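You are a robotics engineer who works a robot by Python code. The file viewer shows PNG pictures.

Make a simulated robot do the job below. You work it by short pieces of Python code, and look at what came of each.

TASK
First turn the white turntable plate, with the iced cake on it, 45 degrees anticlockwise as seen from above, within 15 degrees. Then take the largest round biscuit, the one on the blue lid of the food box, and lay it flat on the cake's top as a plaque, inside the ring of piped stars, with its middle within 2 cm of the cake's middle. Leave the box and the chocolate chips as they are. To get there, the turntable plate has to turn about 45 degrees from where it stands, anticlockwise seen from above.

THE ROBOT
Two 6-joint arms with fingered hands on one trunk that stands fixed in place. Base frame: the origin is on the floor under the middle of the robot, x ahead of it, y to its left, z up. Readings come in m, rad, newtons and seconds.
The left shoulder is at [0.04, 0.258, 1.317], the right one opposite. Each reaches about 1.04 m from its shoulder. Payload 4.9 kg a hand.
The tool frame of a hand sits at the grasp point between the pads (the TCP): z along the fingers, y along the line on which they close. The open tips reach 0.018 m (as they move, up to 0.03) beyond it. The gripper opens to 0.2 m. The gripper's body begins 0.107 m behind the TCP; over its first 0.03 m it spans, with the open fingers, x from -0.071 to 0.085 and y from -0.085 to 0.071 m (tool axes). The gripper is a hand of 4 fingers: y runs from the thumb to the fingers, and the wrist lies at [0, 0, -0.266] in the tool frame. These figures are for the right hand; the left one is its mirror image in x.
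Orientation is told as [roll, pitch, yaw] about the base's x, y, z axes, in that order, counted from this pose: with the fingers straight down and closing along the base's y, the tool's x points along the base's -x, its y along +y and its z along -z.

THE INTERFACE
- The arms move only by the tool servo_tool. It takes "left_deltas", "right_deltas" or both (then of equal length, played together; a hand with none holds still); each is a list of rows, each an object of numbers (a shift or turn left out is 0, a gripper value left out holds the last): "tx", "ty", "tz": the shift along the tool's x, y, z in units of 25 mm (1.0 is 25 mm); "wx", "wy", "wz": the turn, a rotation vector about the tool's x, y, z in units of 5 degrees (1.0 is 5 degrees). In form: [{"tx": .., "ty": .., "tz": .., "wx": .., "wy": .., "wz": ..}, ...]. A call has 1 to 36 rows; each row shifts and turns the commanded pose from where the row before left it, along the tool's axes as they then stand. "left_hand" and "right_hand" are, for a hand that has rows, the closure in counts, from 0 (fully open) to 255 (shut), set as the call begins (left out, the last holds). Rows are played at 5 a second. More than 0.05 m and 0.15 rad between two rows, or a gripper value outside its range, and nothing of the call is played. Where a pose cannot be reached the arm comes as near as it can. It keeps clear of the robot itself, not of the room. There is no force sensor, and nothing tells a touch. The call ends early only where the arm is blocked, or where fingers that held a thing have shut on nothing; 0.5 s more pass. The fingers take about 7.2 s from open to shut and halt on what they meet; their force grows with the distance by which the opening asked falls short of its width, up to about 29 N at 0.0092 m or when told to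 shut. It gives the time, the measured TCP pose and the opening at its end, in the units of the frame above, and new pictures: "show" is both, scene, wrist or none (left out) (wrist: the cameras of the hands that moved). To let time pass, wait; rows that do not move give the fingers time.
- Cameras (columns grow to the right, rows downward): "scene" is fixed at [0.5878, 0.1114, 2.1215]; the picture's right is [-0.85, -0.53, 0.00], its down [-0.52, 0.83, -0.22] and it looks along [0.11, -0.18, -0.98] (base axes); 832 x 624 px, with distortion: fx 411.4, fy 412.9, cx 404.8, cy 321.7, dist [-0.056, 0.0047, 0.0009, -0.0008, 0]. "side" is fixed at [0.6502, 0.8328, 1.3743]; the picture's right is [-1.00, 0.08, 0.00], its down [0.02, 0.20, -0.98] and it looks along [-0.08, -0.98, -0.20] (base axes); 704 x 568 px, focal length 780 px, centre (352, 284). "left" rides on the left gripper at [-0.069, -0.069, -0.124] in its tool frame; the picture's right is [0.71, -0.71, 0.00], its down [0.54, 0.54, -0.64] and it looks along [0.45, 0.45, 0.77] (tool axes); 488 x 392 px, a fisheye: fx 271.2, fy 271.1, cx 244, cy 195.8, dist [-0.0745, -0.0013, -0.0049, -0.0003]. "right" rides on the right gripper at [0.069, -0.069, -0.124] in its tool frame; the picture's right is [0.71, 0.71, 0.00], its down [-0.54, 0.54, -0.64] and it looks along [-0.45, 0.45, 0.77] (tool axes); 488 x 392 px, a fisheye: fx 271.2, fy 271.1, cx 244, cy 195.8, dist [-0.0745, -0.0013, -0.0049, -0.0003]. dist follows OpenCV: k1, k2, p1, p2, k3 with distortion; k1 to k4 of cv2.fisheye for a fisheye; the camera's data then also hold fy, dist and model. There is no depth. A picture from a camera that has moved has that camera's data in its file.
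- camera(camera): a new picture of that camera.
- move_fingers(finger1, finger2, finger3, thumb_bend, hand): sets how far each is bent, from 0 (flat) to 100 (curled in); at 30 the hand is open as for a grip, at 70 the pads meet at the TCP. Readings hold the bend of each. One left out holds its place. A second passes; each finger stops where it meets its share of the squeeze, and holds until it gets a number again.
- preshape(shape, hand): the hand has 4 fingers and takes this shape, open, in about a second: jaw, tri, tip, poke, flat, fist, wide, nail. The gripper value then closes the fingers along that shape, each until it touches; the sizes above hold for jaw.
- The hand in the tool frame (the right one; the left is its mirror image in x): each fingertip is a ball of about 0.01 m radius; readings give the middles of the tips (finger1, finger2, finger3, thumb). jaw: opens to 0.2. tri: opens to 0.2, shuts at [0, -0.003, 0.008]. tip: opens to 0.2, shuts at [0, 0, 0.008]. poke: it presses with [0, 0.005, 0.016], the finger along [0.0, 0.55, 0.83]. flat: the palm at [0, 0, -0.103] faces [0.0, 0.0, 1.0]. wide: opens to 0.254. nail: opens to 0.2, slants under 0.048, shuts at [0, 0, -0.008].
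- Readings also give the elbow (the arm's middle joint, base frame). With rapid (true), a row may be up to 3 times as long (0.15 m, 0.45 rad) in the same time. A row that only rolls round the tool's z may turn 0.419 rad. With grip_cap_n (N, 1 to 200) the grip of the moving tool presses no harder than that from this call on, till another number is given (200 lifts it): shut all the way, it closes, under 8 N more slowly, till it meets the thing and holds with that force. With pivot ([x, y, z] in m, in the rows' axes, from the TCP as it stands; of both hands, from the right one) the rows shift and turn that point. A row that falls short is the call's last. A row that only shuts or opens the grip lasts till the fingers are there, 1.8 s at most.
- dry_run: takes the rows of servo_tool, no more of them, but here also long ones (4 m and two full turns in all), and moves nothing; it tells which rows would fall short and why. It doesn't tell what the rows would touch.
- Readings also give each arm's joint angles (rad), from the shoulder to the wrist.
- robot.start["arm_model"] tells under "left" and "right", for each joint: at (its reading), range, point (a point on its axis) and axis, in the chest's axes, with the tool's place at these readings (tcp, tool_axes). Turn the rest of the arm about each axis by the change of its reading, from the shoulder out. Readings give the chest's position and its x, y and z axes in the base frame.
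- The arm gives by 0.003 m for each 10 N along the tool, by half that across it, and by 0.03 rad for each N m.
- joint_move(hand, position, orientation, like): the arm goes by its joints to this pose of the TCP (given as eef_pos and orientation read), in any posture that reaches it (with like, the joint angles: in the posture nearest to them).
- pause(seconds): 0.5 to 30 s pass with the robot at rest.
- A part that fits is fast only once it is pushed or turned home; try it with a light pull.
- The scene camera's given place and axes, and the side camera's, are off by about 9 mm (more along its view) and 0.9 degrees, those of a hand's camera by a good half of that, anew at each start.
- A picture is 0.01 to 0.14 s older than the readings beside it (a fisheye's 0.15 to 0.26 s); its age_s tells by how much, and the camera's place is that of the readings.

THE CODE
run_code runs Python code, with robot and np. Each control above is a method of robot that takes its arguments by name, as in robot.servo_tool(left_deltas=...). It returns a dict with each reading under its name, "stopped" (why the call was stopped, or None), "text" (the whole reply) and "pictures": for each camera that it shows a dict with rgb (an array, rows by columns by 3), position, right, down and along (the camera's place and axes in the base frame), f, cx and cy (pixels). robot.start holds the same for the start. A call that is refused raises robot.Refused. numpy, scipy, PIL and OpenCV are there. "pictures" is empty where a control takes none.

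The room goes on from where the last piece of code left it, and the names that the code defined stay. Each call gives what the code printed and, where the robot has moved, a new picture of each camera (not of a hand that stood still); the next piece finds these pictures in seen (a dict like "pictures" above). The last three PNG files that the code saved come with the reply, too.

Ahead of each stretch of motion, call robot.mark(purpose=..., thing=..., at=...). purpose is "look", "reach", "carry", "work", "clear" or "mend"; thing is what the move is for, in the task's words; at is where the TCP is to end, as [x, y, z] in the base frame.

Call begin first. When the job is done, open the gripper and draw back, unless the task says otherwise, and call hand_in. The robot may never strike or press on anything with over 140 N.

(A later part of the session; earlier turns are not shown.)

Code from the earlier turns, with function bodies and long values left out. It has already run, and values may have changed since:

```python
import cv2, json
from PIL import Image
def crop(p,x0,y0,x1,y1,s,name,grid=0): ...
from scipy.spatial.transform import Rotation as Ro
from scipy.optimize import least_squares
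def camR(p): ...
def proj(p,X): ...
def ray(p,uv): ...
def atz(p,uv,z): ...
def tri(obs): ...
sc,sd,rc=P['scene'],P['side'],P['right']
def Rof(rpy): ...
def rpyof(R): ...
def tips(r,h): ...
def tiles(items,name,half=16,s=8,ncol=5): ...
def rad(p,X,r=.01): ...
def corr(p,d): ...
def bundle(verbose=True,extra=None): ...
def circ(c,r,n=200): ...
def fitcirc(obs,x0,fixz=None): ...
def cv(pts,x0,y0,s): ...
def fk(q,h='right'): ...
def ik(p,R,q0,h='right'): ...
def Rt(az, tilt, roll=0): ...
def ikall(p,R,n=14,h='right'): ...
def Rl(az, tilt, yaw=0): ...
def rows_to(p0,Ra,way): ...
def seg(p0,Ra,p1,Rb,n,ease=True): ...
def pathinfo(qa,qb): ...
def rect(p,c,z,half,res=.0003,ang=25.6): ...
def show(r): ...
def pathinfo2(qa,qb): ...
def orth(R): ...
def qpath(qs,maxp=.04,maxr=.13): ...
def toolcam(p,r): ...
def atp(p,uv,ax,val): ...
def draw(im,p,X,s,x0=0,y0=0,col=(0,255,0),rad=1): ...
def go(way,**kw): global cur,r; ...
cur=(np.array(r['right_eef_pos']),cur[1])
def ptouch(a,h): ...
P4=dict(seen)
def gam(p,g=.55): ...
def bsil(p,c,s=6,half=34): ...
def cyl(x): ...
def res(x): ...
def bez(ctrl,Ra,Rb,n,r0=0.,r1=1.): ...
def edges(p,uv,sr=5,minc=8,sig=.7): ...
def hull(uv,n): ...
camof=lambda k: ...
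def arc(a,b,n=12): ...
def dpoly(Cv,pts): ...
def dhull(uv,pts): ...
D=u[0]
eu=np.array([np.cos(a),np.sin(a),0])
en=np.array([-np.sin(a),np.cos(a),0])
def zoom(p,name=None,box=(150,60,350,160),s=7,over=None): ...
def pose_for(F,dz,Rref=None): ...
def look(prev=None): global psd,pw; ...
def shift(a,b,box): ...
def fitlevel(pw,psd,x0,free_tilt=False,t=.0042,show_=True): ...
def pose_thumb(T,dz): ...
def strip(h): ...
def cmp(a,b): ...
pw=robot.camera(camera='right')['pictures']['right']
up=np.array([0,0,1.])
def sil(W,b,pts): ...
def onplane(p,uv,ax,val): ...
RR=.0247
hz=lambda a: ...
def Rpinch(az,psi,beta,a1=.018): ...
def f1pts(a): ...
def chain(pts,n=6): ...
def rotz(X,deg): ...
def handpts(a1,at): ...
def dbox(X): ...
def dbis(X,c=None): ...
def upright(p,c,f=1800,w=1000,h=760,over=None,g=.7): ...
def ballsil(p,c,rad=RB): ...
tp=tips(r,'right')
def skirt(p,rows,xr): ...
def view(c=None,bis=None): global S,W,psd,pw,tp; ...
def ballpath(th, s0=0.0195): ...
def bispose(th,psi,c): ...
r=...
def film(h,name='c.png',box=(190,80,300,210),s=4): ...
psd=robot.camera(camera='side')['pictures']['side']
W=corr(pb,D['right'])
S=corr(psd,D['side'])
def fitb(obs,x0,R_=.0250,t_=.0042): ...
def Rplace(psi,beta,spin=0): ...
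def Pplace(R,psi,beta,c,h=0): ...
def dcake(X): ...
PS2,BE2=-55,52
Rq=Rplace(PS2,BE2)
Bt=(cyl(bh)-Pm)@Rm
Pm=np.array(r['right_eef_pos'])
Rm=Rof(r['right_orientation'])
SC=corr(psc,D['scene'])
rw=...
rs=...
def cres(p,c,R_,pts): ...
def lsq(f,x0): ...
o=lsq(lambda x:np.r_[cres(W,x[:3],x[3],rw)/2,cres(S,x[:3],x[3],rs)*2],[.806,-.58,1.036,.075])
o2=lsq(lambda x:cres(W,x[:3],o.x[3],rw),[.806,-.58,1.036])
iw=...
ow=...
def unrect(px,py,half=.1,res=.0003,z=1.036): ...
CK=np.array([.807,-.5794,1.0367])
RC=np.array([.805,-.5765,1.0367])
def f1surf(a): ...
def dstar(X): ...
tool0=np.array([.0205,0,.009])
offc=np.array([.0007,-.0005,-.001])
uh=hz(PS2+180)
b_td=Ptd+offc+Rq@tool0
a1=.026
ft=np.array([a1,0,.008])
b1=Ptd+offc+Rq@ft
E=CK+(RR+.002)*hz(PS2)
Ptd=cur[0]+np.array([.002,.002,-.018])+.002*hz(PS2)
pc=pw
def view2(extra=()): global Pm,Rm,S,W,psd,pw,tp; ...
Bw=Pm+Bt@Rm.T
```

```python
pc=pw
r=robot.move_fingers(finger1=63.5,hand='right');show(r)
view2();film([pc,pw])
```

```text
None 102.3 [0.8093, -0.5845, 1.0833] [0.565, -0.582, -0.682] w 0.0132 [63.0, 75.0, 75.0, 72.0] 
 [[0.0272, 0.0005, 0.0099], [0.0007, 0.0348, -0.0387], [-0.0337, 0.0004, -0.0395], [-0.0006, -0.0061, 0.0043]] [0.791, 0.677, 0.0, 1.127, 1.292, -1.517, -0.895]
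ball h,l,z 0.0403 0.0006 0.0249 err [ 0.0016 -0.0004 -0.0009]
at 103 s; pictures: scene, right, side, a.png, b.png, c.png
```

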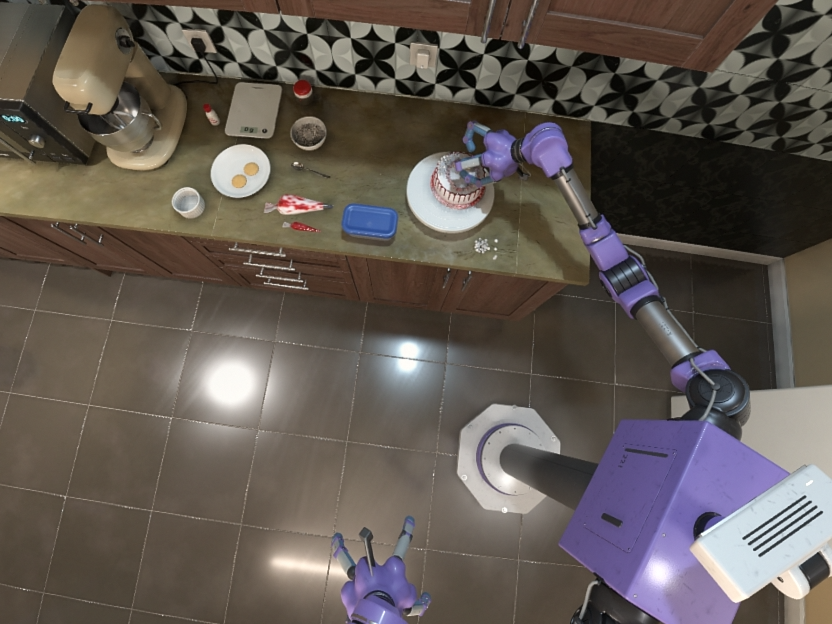

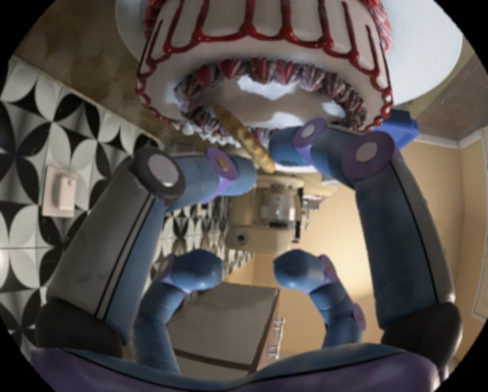

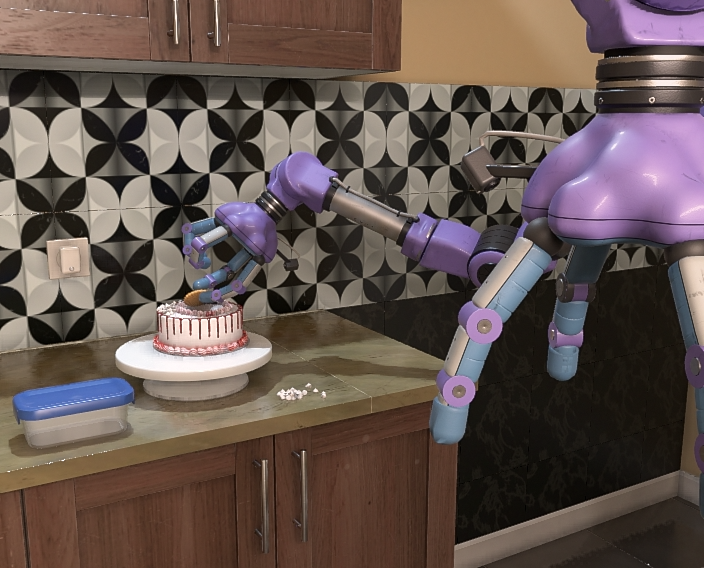

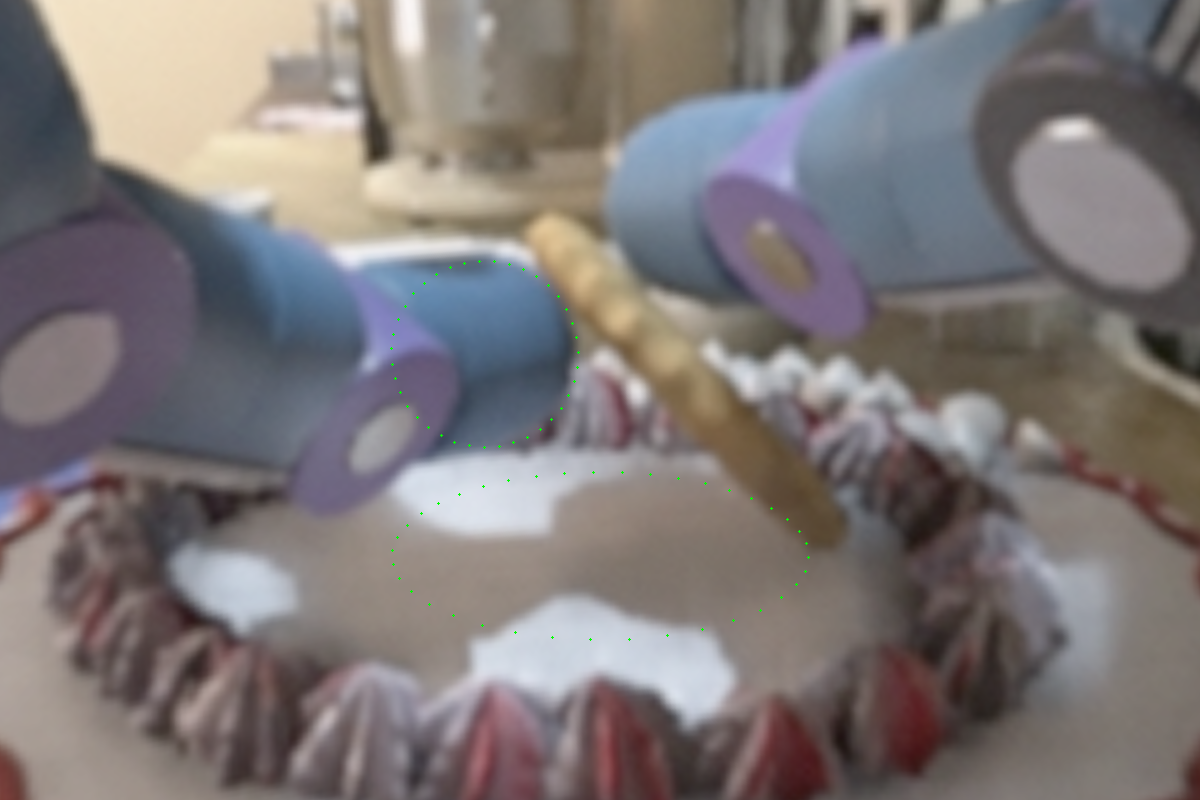

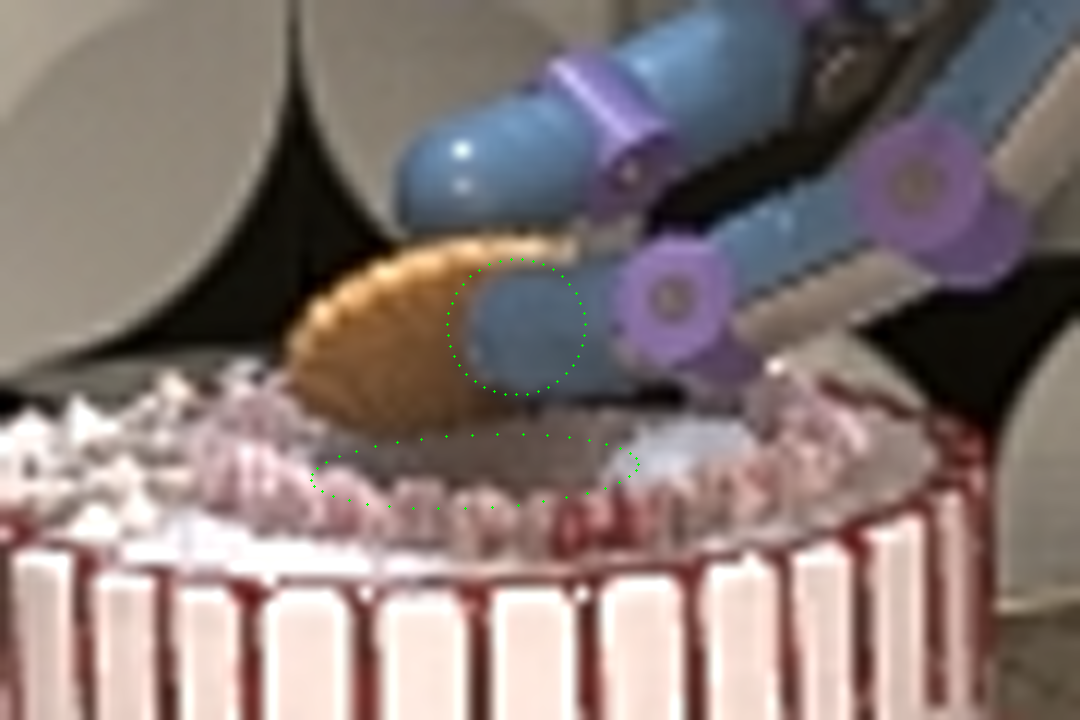

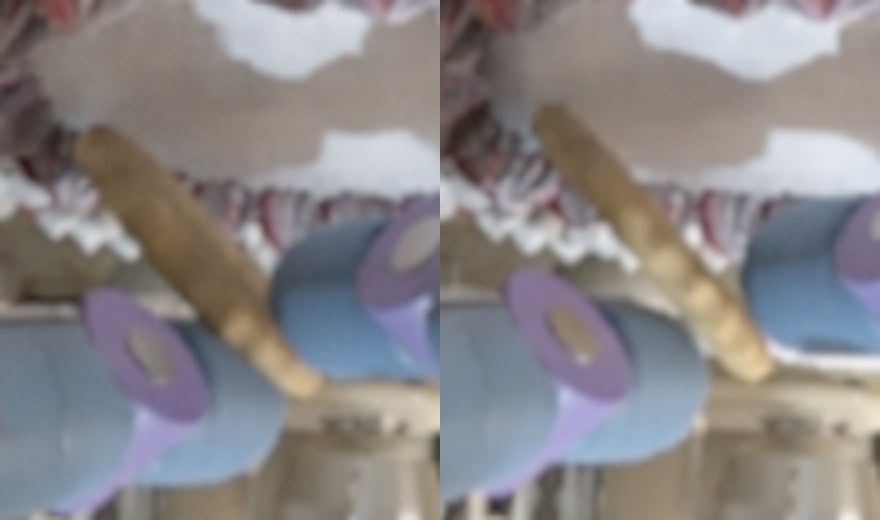

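```python
import linecache
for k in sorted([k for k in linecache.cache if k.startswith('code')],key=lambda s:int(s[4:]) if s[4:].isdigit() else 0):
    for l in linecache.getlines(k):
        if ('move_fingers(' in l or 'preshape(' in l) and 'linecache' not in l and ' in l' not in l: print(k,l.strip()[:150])
FT=np.array(r['right_fingertips'])
def lean(h,z):
    # tilt of the biscuit that rests on a ball at (h,z) from its low edge
    d=np.hypot(h,z);a=np.arctan2(z,h);rb=.0098
    if d*d-rb*rb<=(2*RR)**2: return a+np.arcsin(rb/d)
    c=(d*d+(2*RR)**2-rb*rb)/(2*d*2*RR);return a+np.arccos(c) if c<1 else 0.
def f1surf(a):
    J=np.array([[a,0,.009],[a+.0195,0,-.012],[a+.037,0,-.049]]);t=np.linspace(0,2*np.pi,24,endpoint=False);out=[]
    rng=np.random.default_rng(0);sph=rng.normal(size=(200,3));sph/=np.linalg.norm(sph,axis=1)[:,None]
    for c in chain(J,7): out.append(c+.0103*sph)
    for c,rad in ((J[1],.0095),(J[2],.0105)):
        for y in (-.012,.012): out.append(c+np.c_[rad*np.cos(t),y+0*t,rad*np.sin(t)])
    return np.vstack(out)
thJ=np.array([FT[3],FT[3]+[0,-.021,-.02],FT[3]+[0,-.045,-.052]])
def clear(R,h,z):
    P=E+h*uh+z*up-R@FT[0];b=lean(h,z);m=np.sin(b)*hz(PS2)+np.cos(b)*up;c=E+RR*(np.cos(b)*uh+np.sin(b)*up)+.0021*m
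    X=P+chain(thJ)@R.T-c;dn=X@m;dr=np.linalg.norm(X-dn[:,None]*m,axis=1)
    dth=np.hypot(np.maximum(dr-RR,0),np.maximum(abs(dn)-.0021,0)).min()-.0103
    return int(np.degrees(b)),round(float(dth)*1000,1),round(float(dstar(P+f1surf(FT[0,0])@R.T).min())*1000,1)
for axaz,ang in [(0,0),(0,12),(0,24),(20,12),(20,24),(35,15),(35,25),(45,30)]:
    R=Ro.from_rotvec(np.cross(up,hz(axaz))*np.radians(ang)).as_matrix()@Rq;z=R[:,2];P=E+.055*uh+.016*up-R@FT[0]
    print(axaz,ang,'az %.0f tilt %.0f'%(np.degrees(np.arctan2(z[1],z[0])),np.degrees(np.arccos(-z[2]))),'reach %.3f'%np.linalg.norm(P-.266*z-[.04,-.258,1.317]),[clear(R,h,zz) for h,zz in [(.0403,.0249),(.045,.020),(.051,.0165),(.056,.016),(.0605,.0168)]])
```

```text
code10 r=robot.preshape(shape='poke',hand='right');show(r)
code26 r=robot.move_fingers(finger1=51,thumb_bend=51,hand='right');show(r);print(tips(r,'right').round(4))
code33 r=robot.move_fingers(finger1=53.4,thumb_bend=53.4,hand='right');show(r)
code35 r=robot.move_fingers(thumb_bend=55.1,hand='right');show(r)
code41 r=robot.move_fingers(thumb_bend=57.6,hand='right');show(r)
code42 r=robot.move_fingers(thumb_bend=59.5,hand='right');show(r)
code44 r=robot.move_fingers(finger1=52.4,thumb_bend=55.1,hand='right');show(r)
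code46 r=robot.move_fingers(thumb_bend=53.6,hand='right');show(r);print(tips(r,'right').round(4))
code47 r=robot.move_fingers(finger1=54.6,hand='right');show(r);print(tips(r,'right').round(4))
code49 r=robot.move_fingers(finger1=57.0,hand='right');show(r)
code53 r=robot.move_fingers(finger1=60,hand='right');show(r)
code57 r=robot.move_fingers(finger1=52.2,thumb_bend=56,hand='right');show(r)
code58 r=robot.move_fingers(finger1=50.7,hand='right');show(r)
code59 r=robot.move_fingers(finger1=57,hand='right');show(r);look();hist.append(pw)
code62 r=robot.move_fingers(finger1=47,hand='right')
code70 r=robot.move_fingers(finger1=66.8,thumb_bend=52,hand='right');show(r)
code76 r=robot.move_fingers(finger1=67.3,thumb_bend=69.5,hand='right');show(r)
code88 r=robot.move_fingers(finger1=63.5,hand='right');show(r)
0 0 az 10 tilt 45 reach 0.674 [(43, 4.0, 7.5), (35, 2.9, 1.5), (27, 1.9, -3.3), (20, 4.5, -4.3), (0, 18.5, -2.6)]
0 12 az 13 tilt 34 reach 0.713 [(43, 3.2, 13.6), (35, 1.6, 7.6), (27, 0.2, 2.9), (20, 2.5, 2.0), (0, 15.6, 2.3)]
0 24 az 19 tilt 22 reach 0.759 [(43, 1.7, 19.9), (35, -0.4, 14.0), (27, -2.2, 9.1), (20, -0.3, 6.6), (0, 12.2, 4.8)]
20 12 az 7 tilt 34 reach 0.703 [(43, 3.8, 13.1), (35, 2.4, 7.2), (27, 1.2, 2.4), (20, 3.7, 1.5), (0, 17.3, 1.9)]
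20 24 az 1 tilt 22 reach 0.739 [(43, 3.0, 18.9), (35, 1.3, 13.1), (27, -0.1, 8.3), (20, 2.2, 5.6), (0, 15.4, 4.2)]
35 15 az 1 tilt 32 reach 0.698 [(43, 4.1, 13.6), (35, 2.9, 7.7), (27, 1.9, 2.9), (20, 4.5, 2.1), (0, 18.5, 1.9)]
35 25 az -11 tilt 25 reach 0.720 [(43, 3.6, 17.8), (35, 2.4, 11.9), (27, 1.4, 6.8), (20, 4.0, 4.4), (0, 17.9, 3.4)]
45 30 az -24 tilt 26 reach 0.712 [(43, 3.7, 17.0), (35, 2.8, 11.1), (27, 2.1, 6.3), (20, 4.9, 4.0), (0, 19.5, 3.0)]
at 103 s; pictures: none, as the robot has not moved
```

```python
r=robot.move_fingers(finger1=61.8,hand='right');show(r)
FT=np.array(r['right_fingertips']);thJ=np.array([FT[3],FT[3]+[0,-.021,-.02],FT[3]+[0,-.045,-.052]])
offc=np.array([.0008,-.0005,-.001])
b0=cur[0]+offc+Rq@FT[0];lat=np.cross(up,uh)
print('ball',(b0-E)@uh,(b0-E)@lat,b0[2]-E[2])
Re=Ro.from_rotvec(np.cross(up,hz(20))*np.radians(22)).as_matrix()@Rq
b1=E+.053*uh+.016*up+.002*hz(35)
wb=bez([b0,(b0+b1)/2+.001*up,b1],Rq,Re,10,0,.85)
for b,R in wb: print(clear(R,(b-E)@uh,b[2]-E[2]),end=' ')
way=[(b-R@FT[0]-offc,R) for b,R in wb]
robot.mark(purpose='carry',thing='largest round biscuit',at=[float(x) for x in way[-1][0]])
if min(clear(R,(b-E)@uh,b[2]-E[2])[2] for b,R in wb)>2:
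    go(way);show(r)
view2()
```

```text
None 104.3 [0.8093, -0.5845, 1.0833] [0.565, -0.582, -0.682] w 0.0172 [61.0, 75.0, 75.0, 72.0] 
 [[0.031, 0.0007, 0.0076], [0.0007, 0.0348, -0.0387], [-0.0337, 0.0004, -0.0395], [-0.0006, -0.0061, 0.0043]] [0.791, 0.677, 0.0, 1.127, 1.292, -1.517, -0.895]
ball 0.04465761103864821 0.003165895214735759 0.02450661634965412
(39, 6.2, 4.9) (38, 6.0, 5.0) (37, 5.5, 5.5) (35, 4.8, 5.9) (33, 4.0, 6.2) (30, 3.0, 6.4) (28, 2.2, 6.2) (26, 1.6, 5.6) (25, 1.4, 4.9) (25, 1.3, 4.6) None 106.7 [0.8147, -0.5718, 1.0718] [0.223, -0.36, -0.53] w 0.0183 [61.0, 75.0, 75.0, 72.0] 
 [[0.0327, 0.0003, 0.0074], [0.0007, 0.0348, -0.0387], [-0.0337, 0.0004, -0.0395], [-0.0006, -0.0061, 0.0043]] [1.122, 0.487, 0.0, 0.771, 0.977, -1.871, -0.826]
ball h,l,z 0.0548 -0.0007 0.0169 err [ 0.0003 -0.0002  0.0005]
at 107 s; pictures: scene, right, side, a.png, b.png
```

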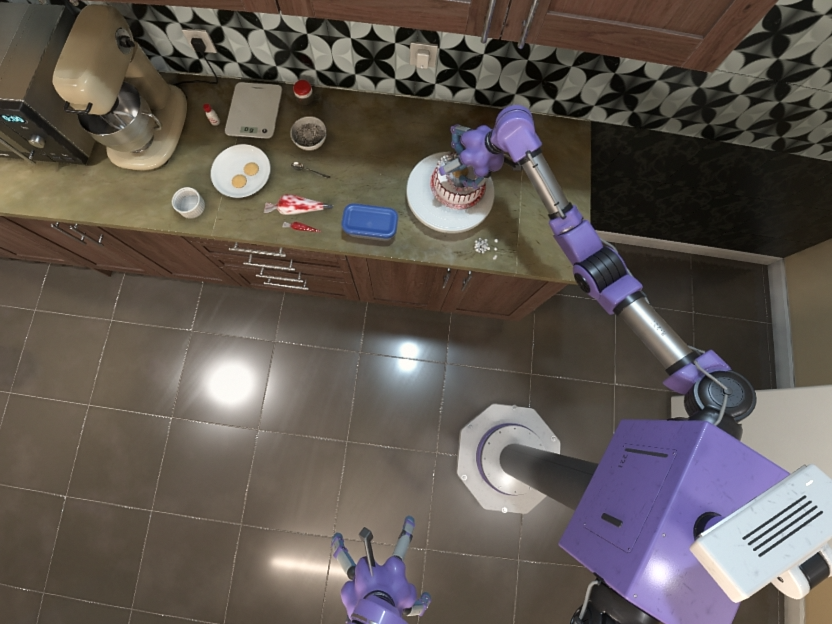

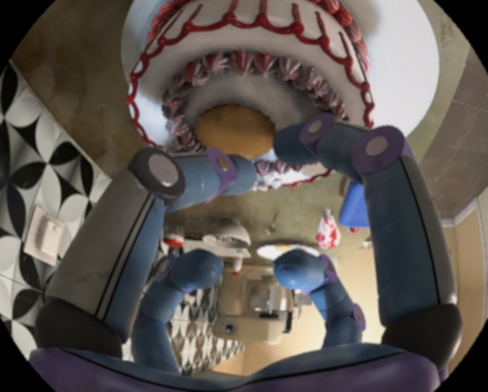

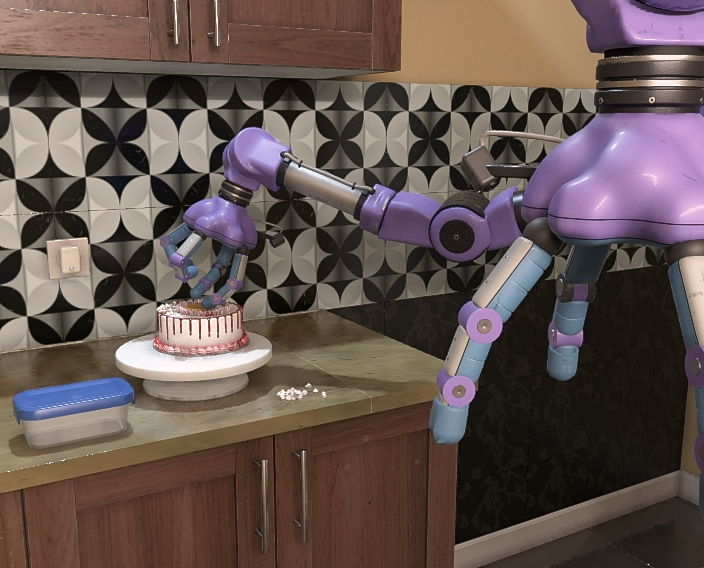

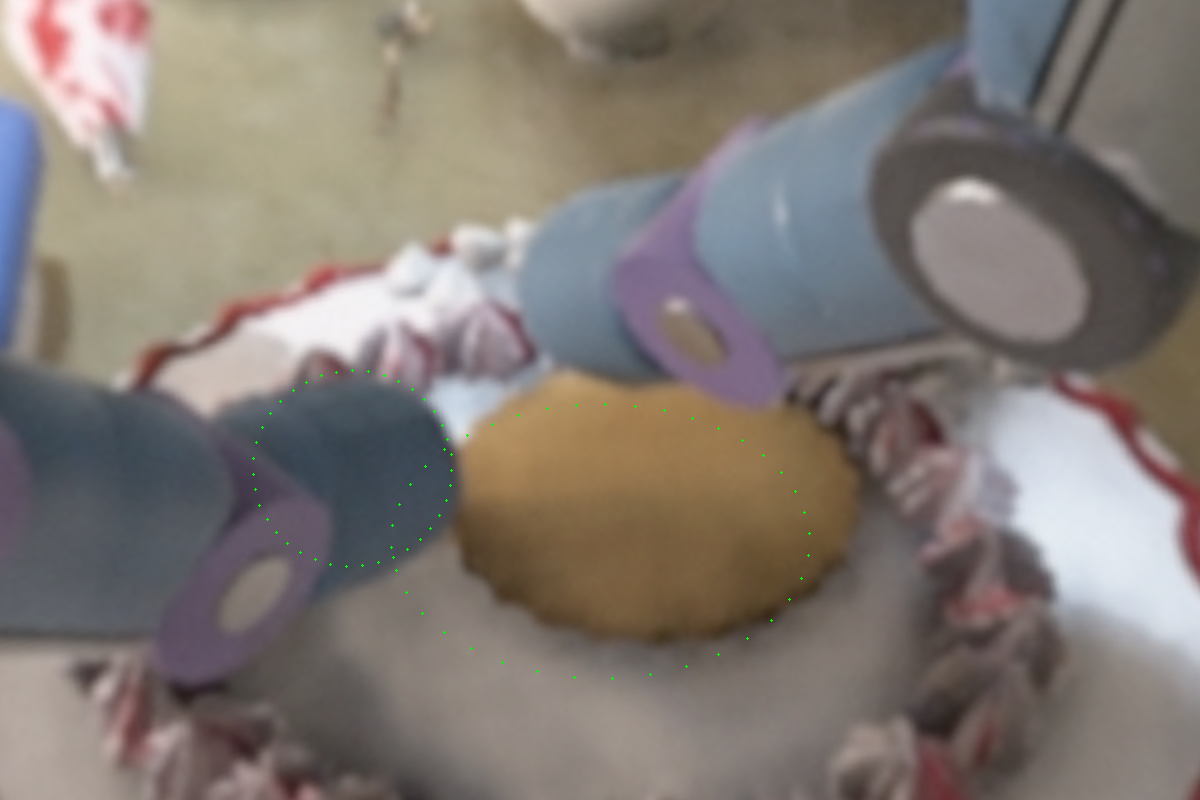

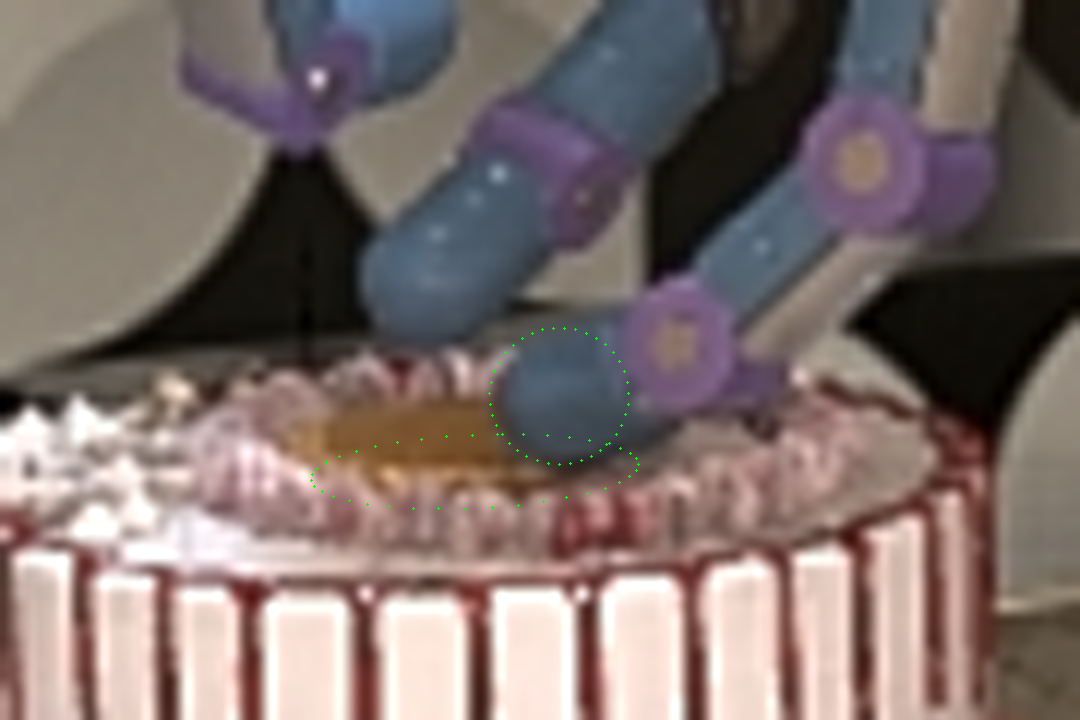

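```python
def bis_outline(p,box,excl=None):
    x0,y0,x1,y1=box;s=6
    big=cv2.GaussianBlur(cv2.resize(p['rgb'][y0:y1,x0:x1],None,fx=s,fy=s,interpolation=cv2.INTER_CUBIC).astype(float),(0,0),2)
    v=(big[...,1]-big[...,2])/(big.sum(2)+1);m=((v>.095)&(big[...,0]>big[...,1]*1.15)).astype(np.uint8)
    cs,_=cv2.findContours(m,cv2.RETR_EXTERNAL,cv2.CHAIN_APPROX_NONE);c=max(cs,key=cv2.contourArea)[::12,0]
    return (c+.5)/s-.5+[x0,y0]
pts=bis_outline(pw,(185,95,285,170))
bf,e=fitb([(W,pts,1)],[.811,-.586,1.039,.001,.001]);print(bf.round(4),e,'off',(bf[:3]-CK).round(4))
o=cv2.resize(gam(pw,.6)[80:180,170:300],None,fx=8,fy=8,interpolation=cv2.INTER_CUBIC);draw(o,W,cyl(bf),8,170,80)
for p in pts: cv2.circle(o,(int((p[0]-170+.5)*8),int((p[1]-80+.5)*8)),2,(255,0,0),-1)
Image.fromarray(o).save('a.png')
o=cv2.resize(psd['rgb'][285:330,165:240],None,fx=14,fy=14,interpolation=cv2.INTER_CUBIC);draw(o,S,cyl(bf),14,165,285);Image.fromarray(o).save('b.png')
Image.fromarray(gam(dict(rgb=rect(W,CK,1.038,.09,.00025)),.6)).save('c.png')
```

```text
[ 0.8173 -0.5843  1.034  -0.0182  0.0715  0.025   0.0042] 1.3874970845005827 off [ 0.0103 -0.0049 -0.0027]
at 107 s; pictures: a.png, b.png, c.png
```

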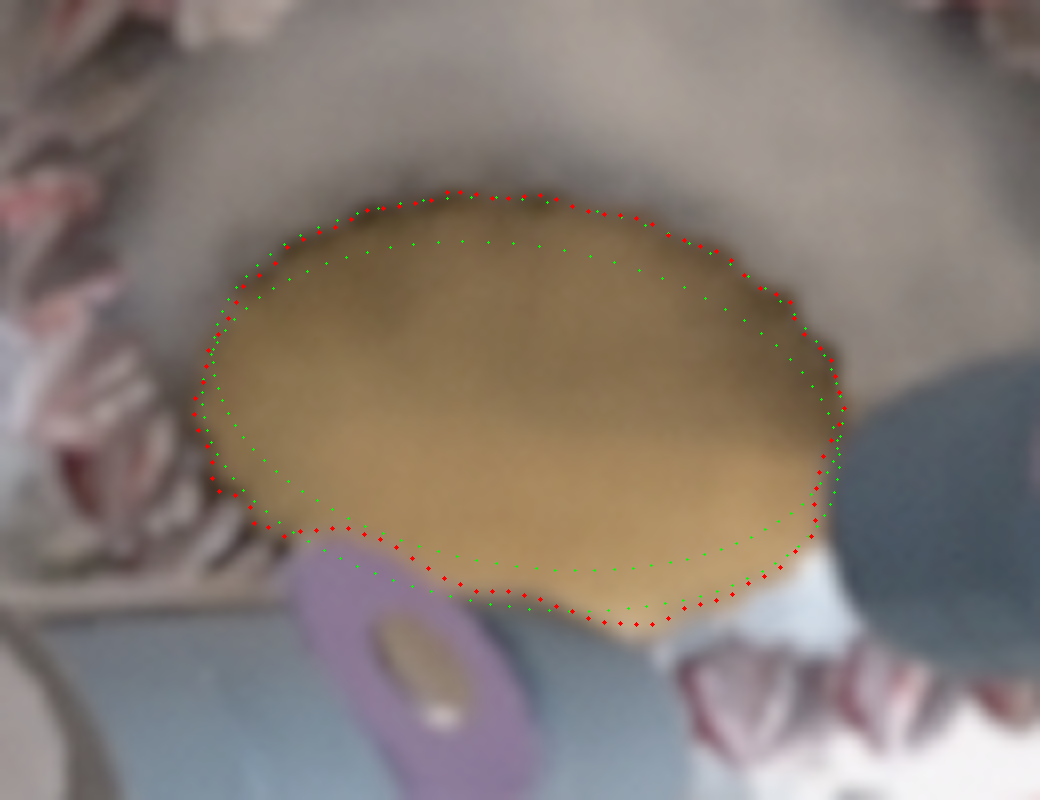

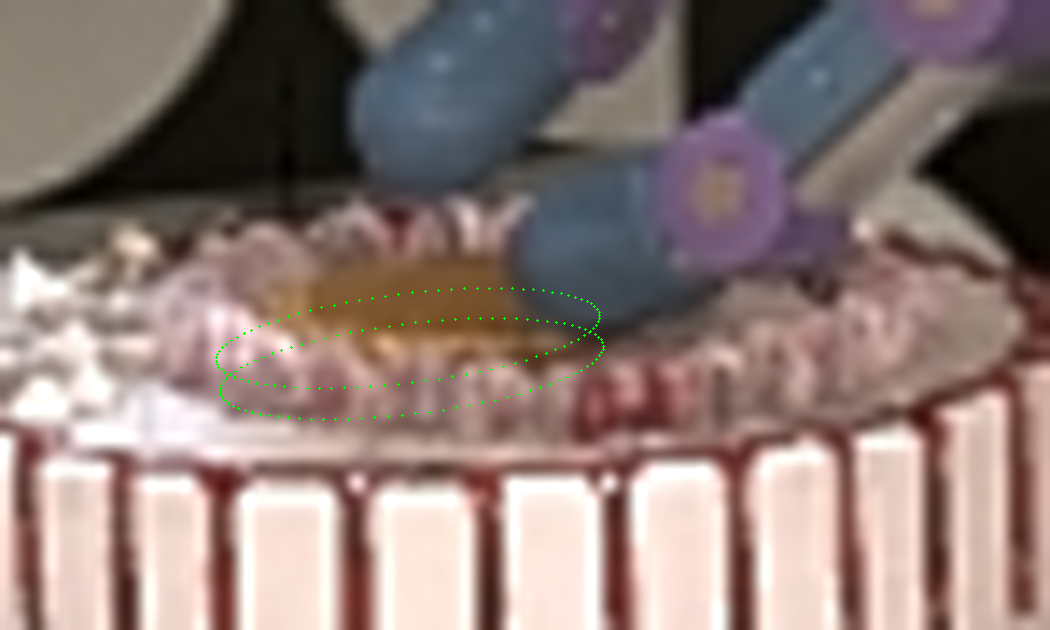

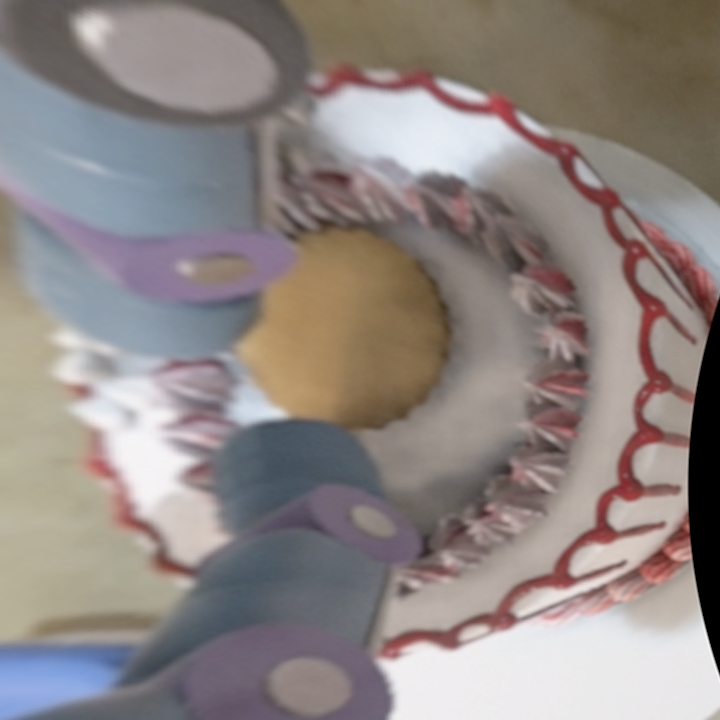

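```python
p0,Rc=cur;pe=np.array([.61,-.41,1.19])
way=bez([p0,p0+.085*up,p0+.11*up+.35*(pe-p0)*[1,1,0],pe],Rc,Rc,15)
t=robot.dry_run(right_deltas=rows_to(p0,Rc,way))['text'];print(t)
if t.startswith('every row'):
    robot.mark(purpose='clear',thing='largest round biscuit',at=[float(x) for x in pe])
    go(way,grip_cap_n=200)
    r=robot.preshape(shape='jaw',hand='right');show(r)
psc=robot.camera(camera='scene')['pictures']['scene'];SC=corr(psc,D['scene'])
psd=robot.camera(camera='side')['pictures']['side'];S=corr(psd,D['side'])
pw=robot.camera(camera='right')['pictures']['right'];W=corr(pw,D['right'])
im=rect(SC,CK,1.039,.1,.00025);cv2.circle(im,(400,400),80,(0,255,0),1);cv2.drawMarker(im,(400,400),(0,255,0));Image.fromarray(im).save('a.png')
crop(psd,140,285,260,365,11,'b.png')
print('box',shift(sd,psd,(5,385,45,430)),'chips',shift(sd,psd,(270,378,332,405)))
```

```text
right hand would fall short: row 12, 13 (row 12: joint 5 at its end (1 is at the shoulder); short by 0.012 m and 0.017 rad; another posture of the arm reaches the last pose)
right fingertips at the last pose, as now bent (base frame): [[0.588, -0.396, 1.171], [0.61, -0.381, 1.232], [0.623, -0.428, 1.237], [0.61, -0.417, 1.184]]
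box (0.997, array([-0.12,  0.02], dtype=float32)) chips (0.923, array([-0.06,  0.06], dtype=float32))
at 107 s; pictures: scene, side, a.png, b.png
```

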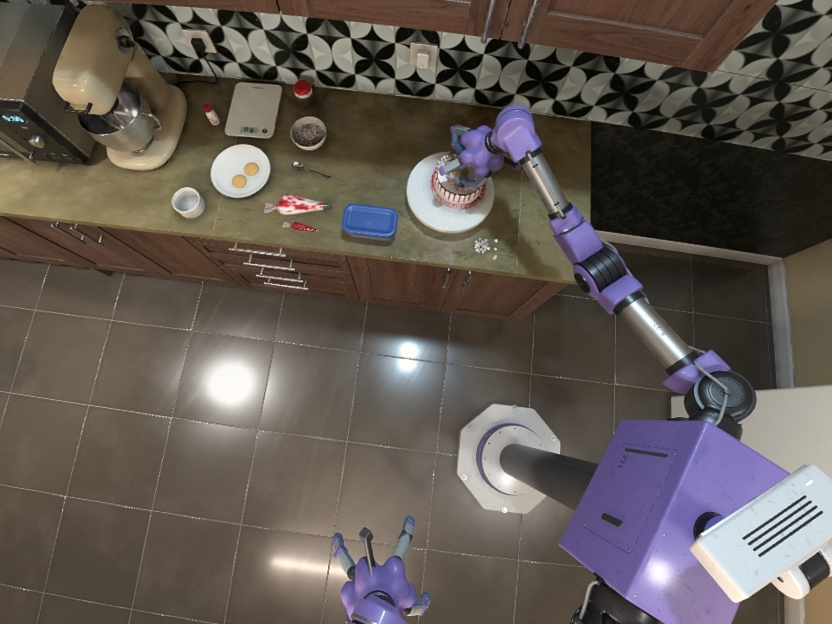

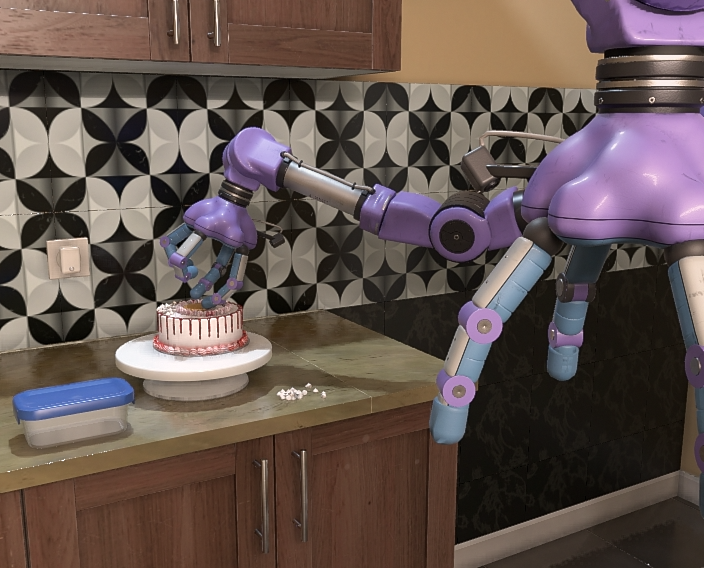

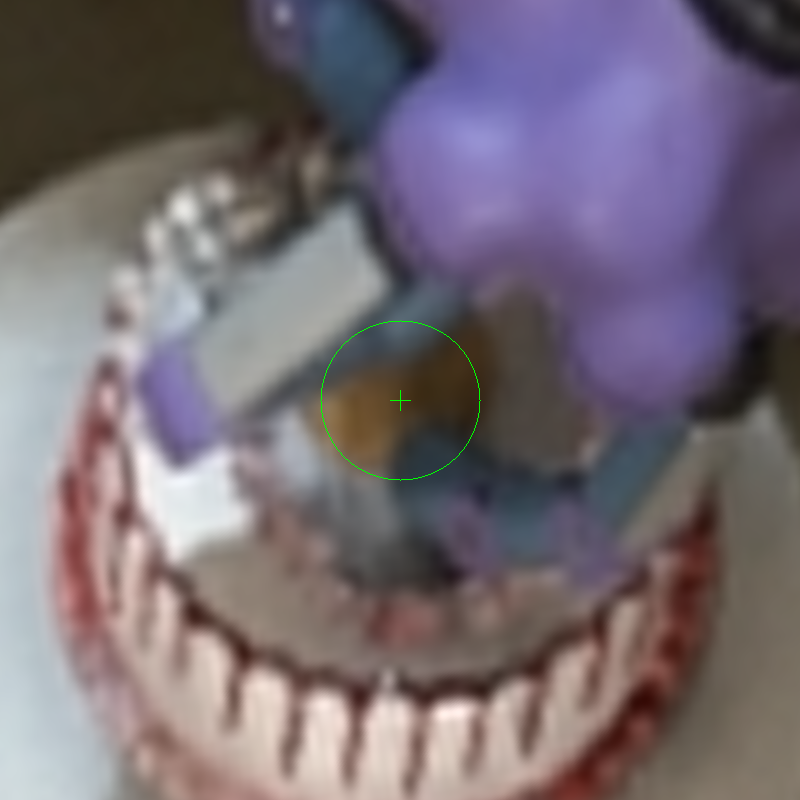

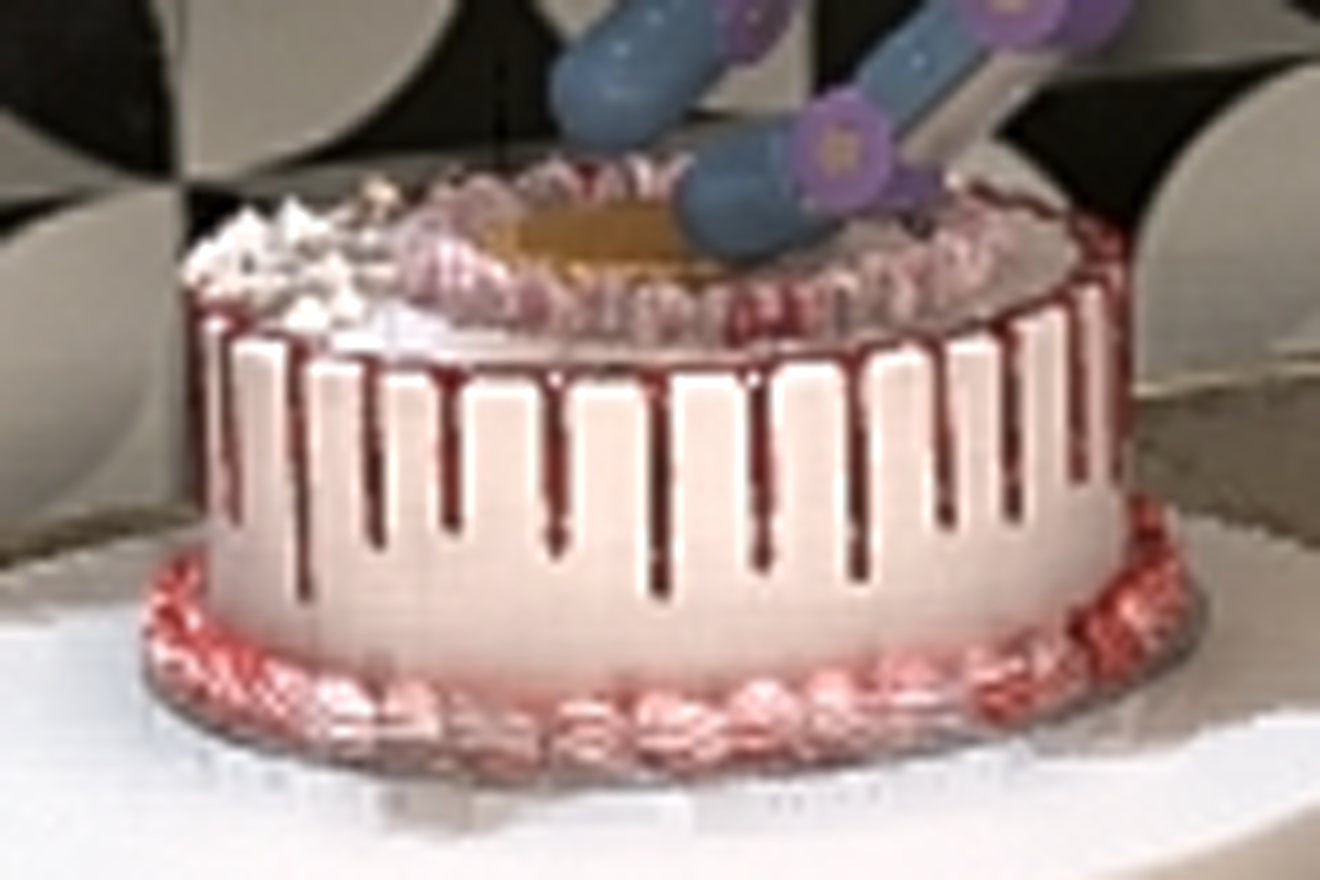

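```python
p0,Rc=cur;pe=np.array([.655,-.47,1.18])
Rend=Ro.from_euler('z',-15,degrees=True).as_matrix()@Ro.from_rotvec(np.cross(up,hz(0))*np.radians(-27)).as_matrix()@Rc
way=bez([p0,p0+.08*up,p0+.10*up+.35*(pe-p0)*[1,1,0],pe],Rc,Rend,14,.15,1)
print([round(float(dstar(p+f1surf(.032)@R.T).min()),3) for p,R in way])
t=robot.dry_run(right_deltas=rows_to(p0,Rc,way))['text'];print(t)
if t.startswith('every row'):
    robot.mark(purpose='clear',thing='largest round biscuit',at=[float(x) for x in pe])
    go(way,grip_cap_n=200)
    r=robot.preshape(shape='jaw',hand='right');show(r)
psc=robot.camera(camera='scene')['pictures']['scene'];SC=corr(psc,D['scene'])
psd=robot.camera(camera='side')['pictures']['side'];S=corr(psd,D['side'])
pw=robot.camera(camera='right')['pictures']['right'];W=corr(pw,D['right'])
im=rect(SC,CK,1.039,.1,.00025);cv2.circle(im,(400,400),80,(0,255,0),1);cv2.drawMarker(im,(400,400),(0,255,0));Image.fromarray(im).save('a.png')
crop(psd,140,285,260,365,11,'b.png')
print('box',shift(sd,psd,(5,385,45,430)),'chips',shift(sd,psd,(270,378,332,405)),'cake since turn',shift(P4['side'],psd,(152,322,175,355)))
```

```text
[0.007, 0.015, 0.025, 0.036, 0.048, 0.06, 0.073, 0.088, 0.105, 0.124, 0.142, 0.157, 0.167, 0.171]
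every row is in reach
right fingertips at the last pose, as now bent (base frame): [[0.649, -0.453, 1.153], [0.645, -0.437, 1.217], [0.641, -0.484, 1.227], [0.656, -0.477, 1.174]]
None 110.8 [0.6571, -0.4695, 1.1793] [0.542, -0.742, -0.966] w 0.1871 [30.0, 32.0, 32.0, 32.0] 
 [[0.109, 0.0003, 0.0091], [0.0003, 0.1046, 0.0092], [-0.1037, 0.0005, 0.0086], [0.0005, -0.1094, 0.0082]] [0.393, 0.894, 0.0, 2.075, 1.173, -1.822, 0.073]
box (0.995, array([-0.14,  0.05], dtype=float32)) chips (0.948, array([-0.03,  0.24], dtype=float32)) cake since turn (0.972, array([0.04, 0.06], dtype=float32))
at 111 s; pictures: scene, right, side, a.png, b.png
```

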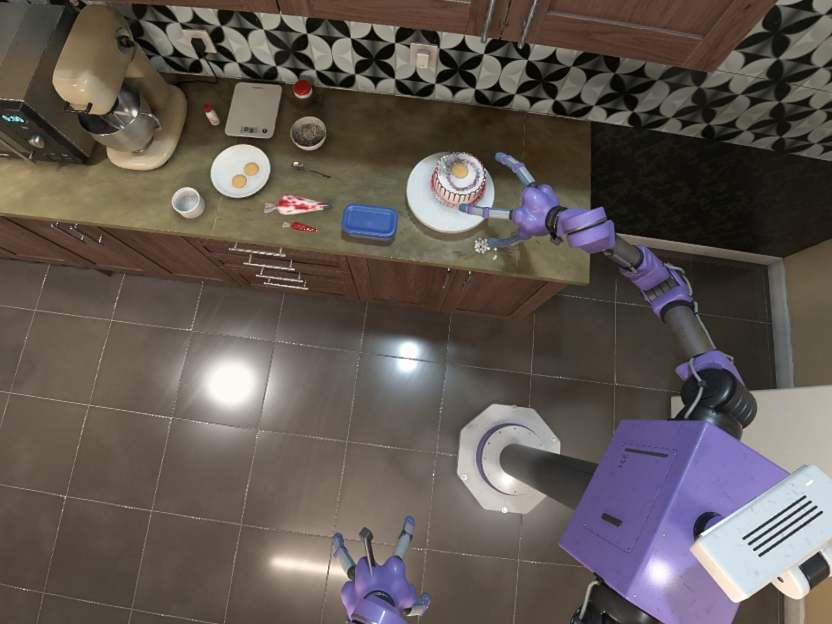

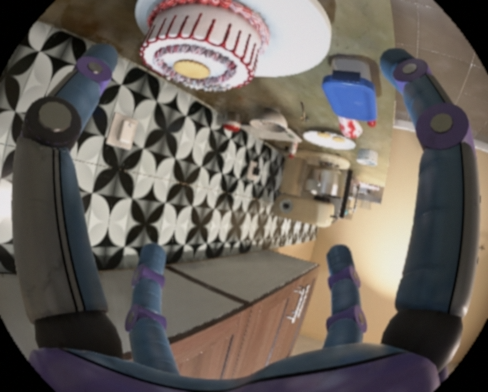

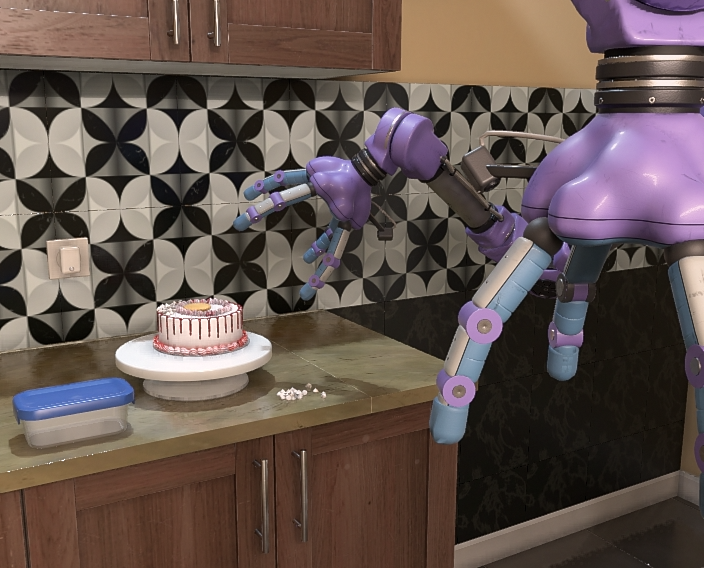

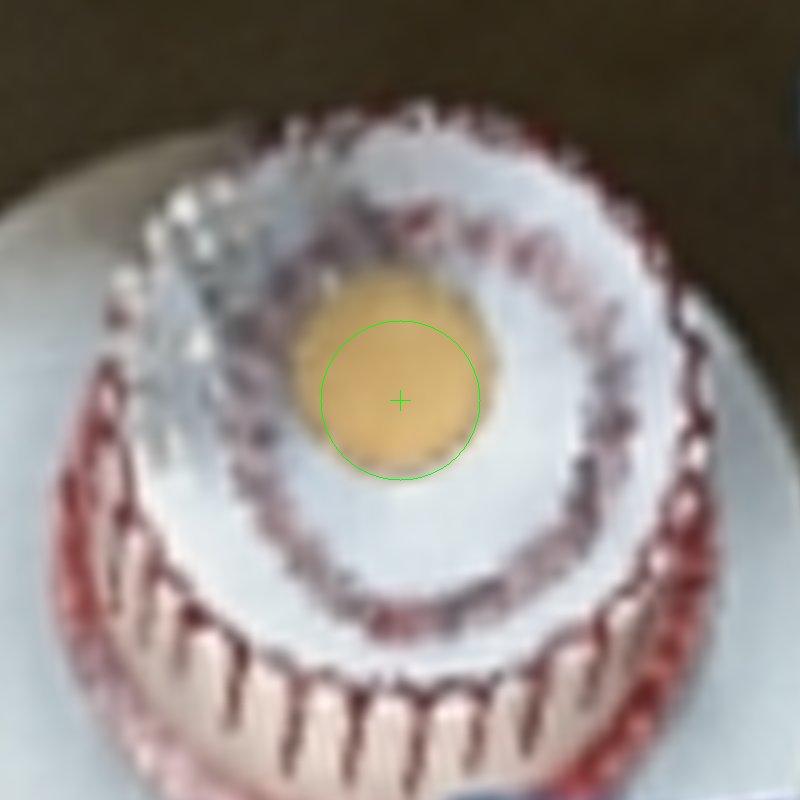

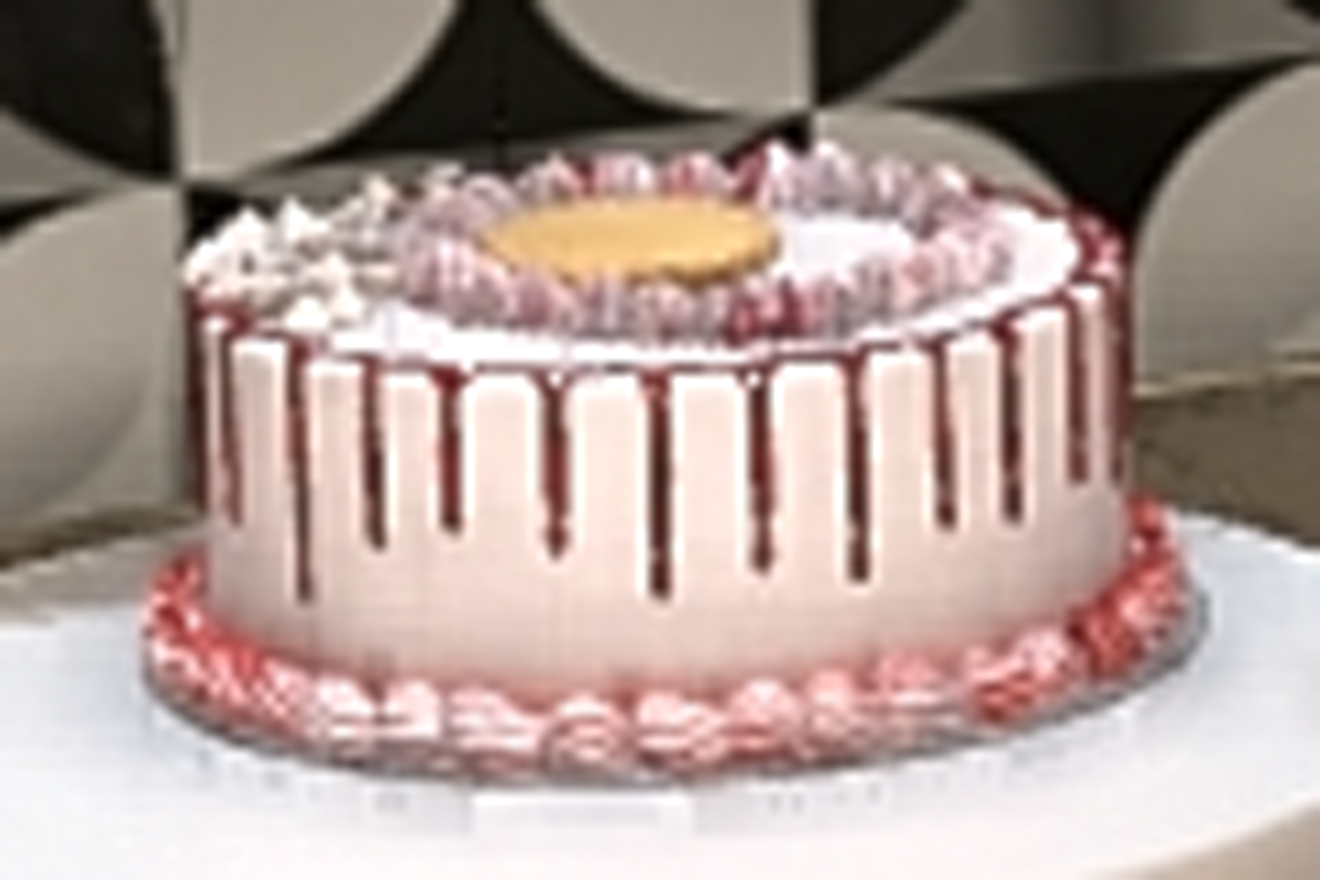

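Request:
hand_in()

```text
Handed in.
```

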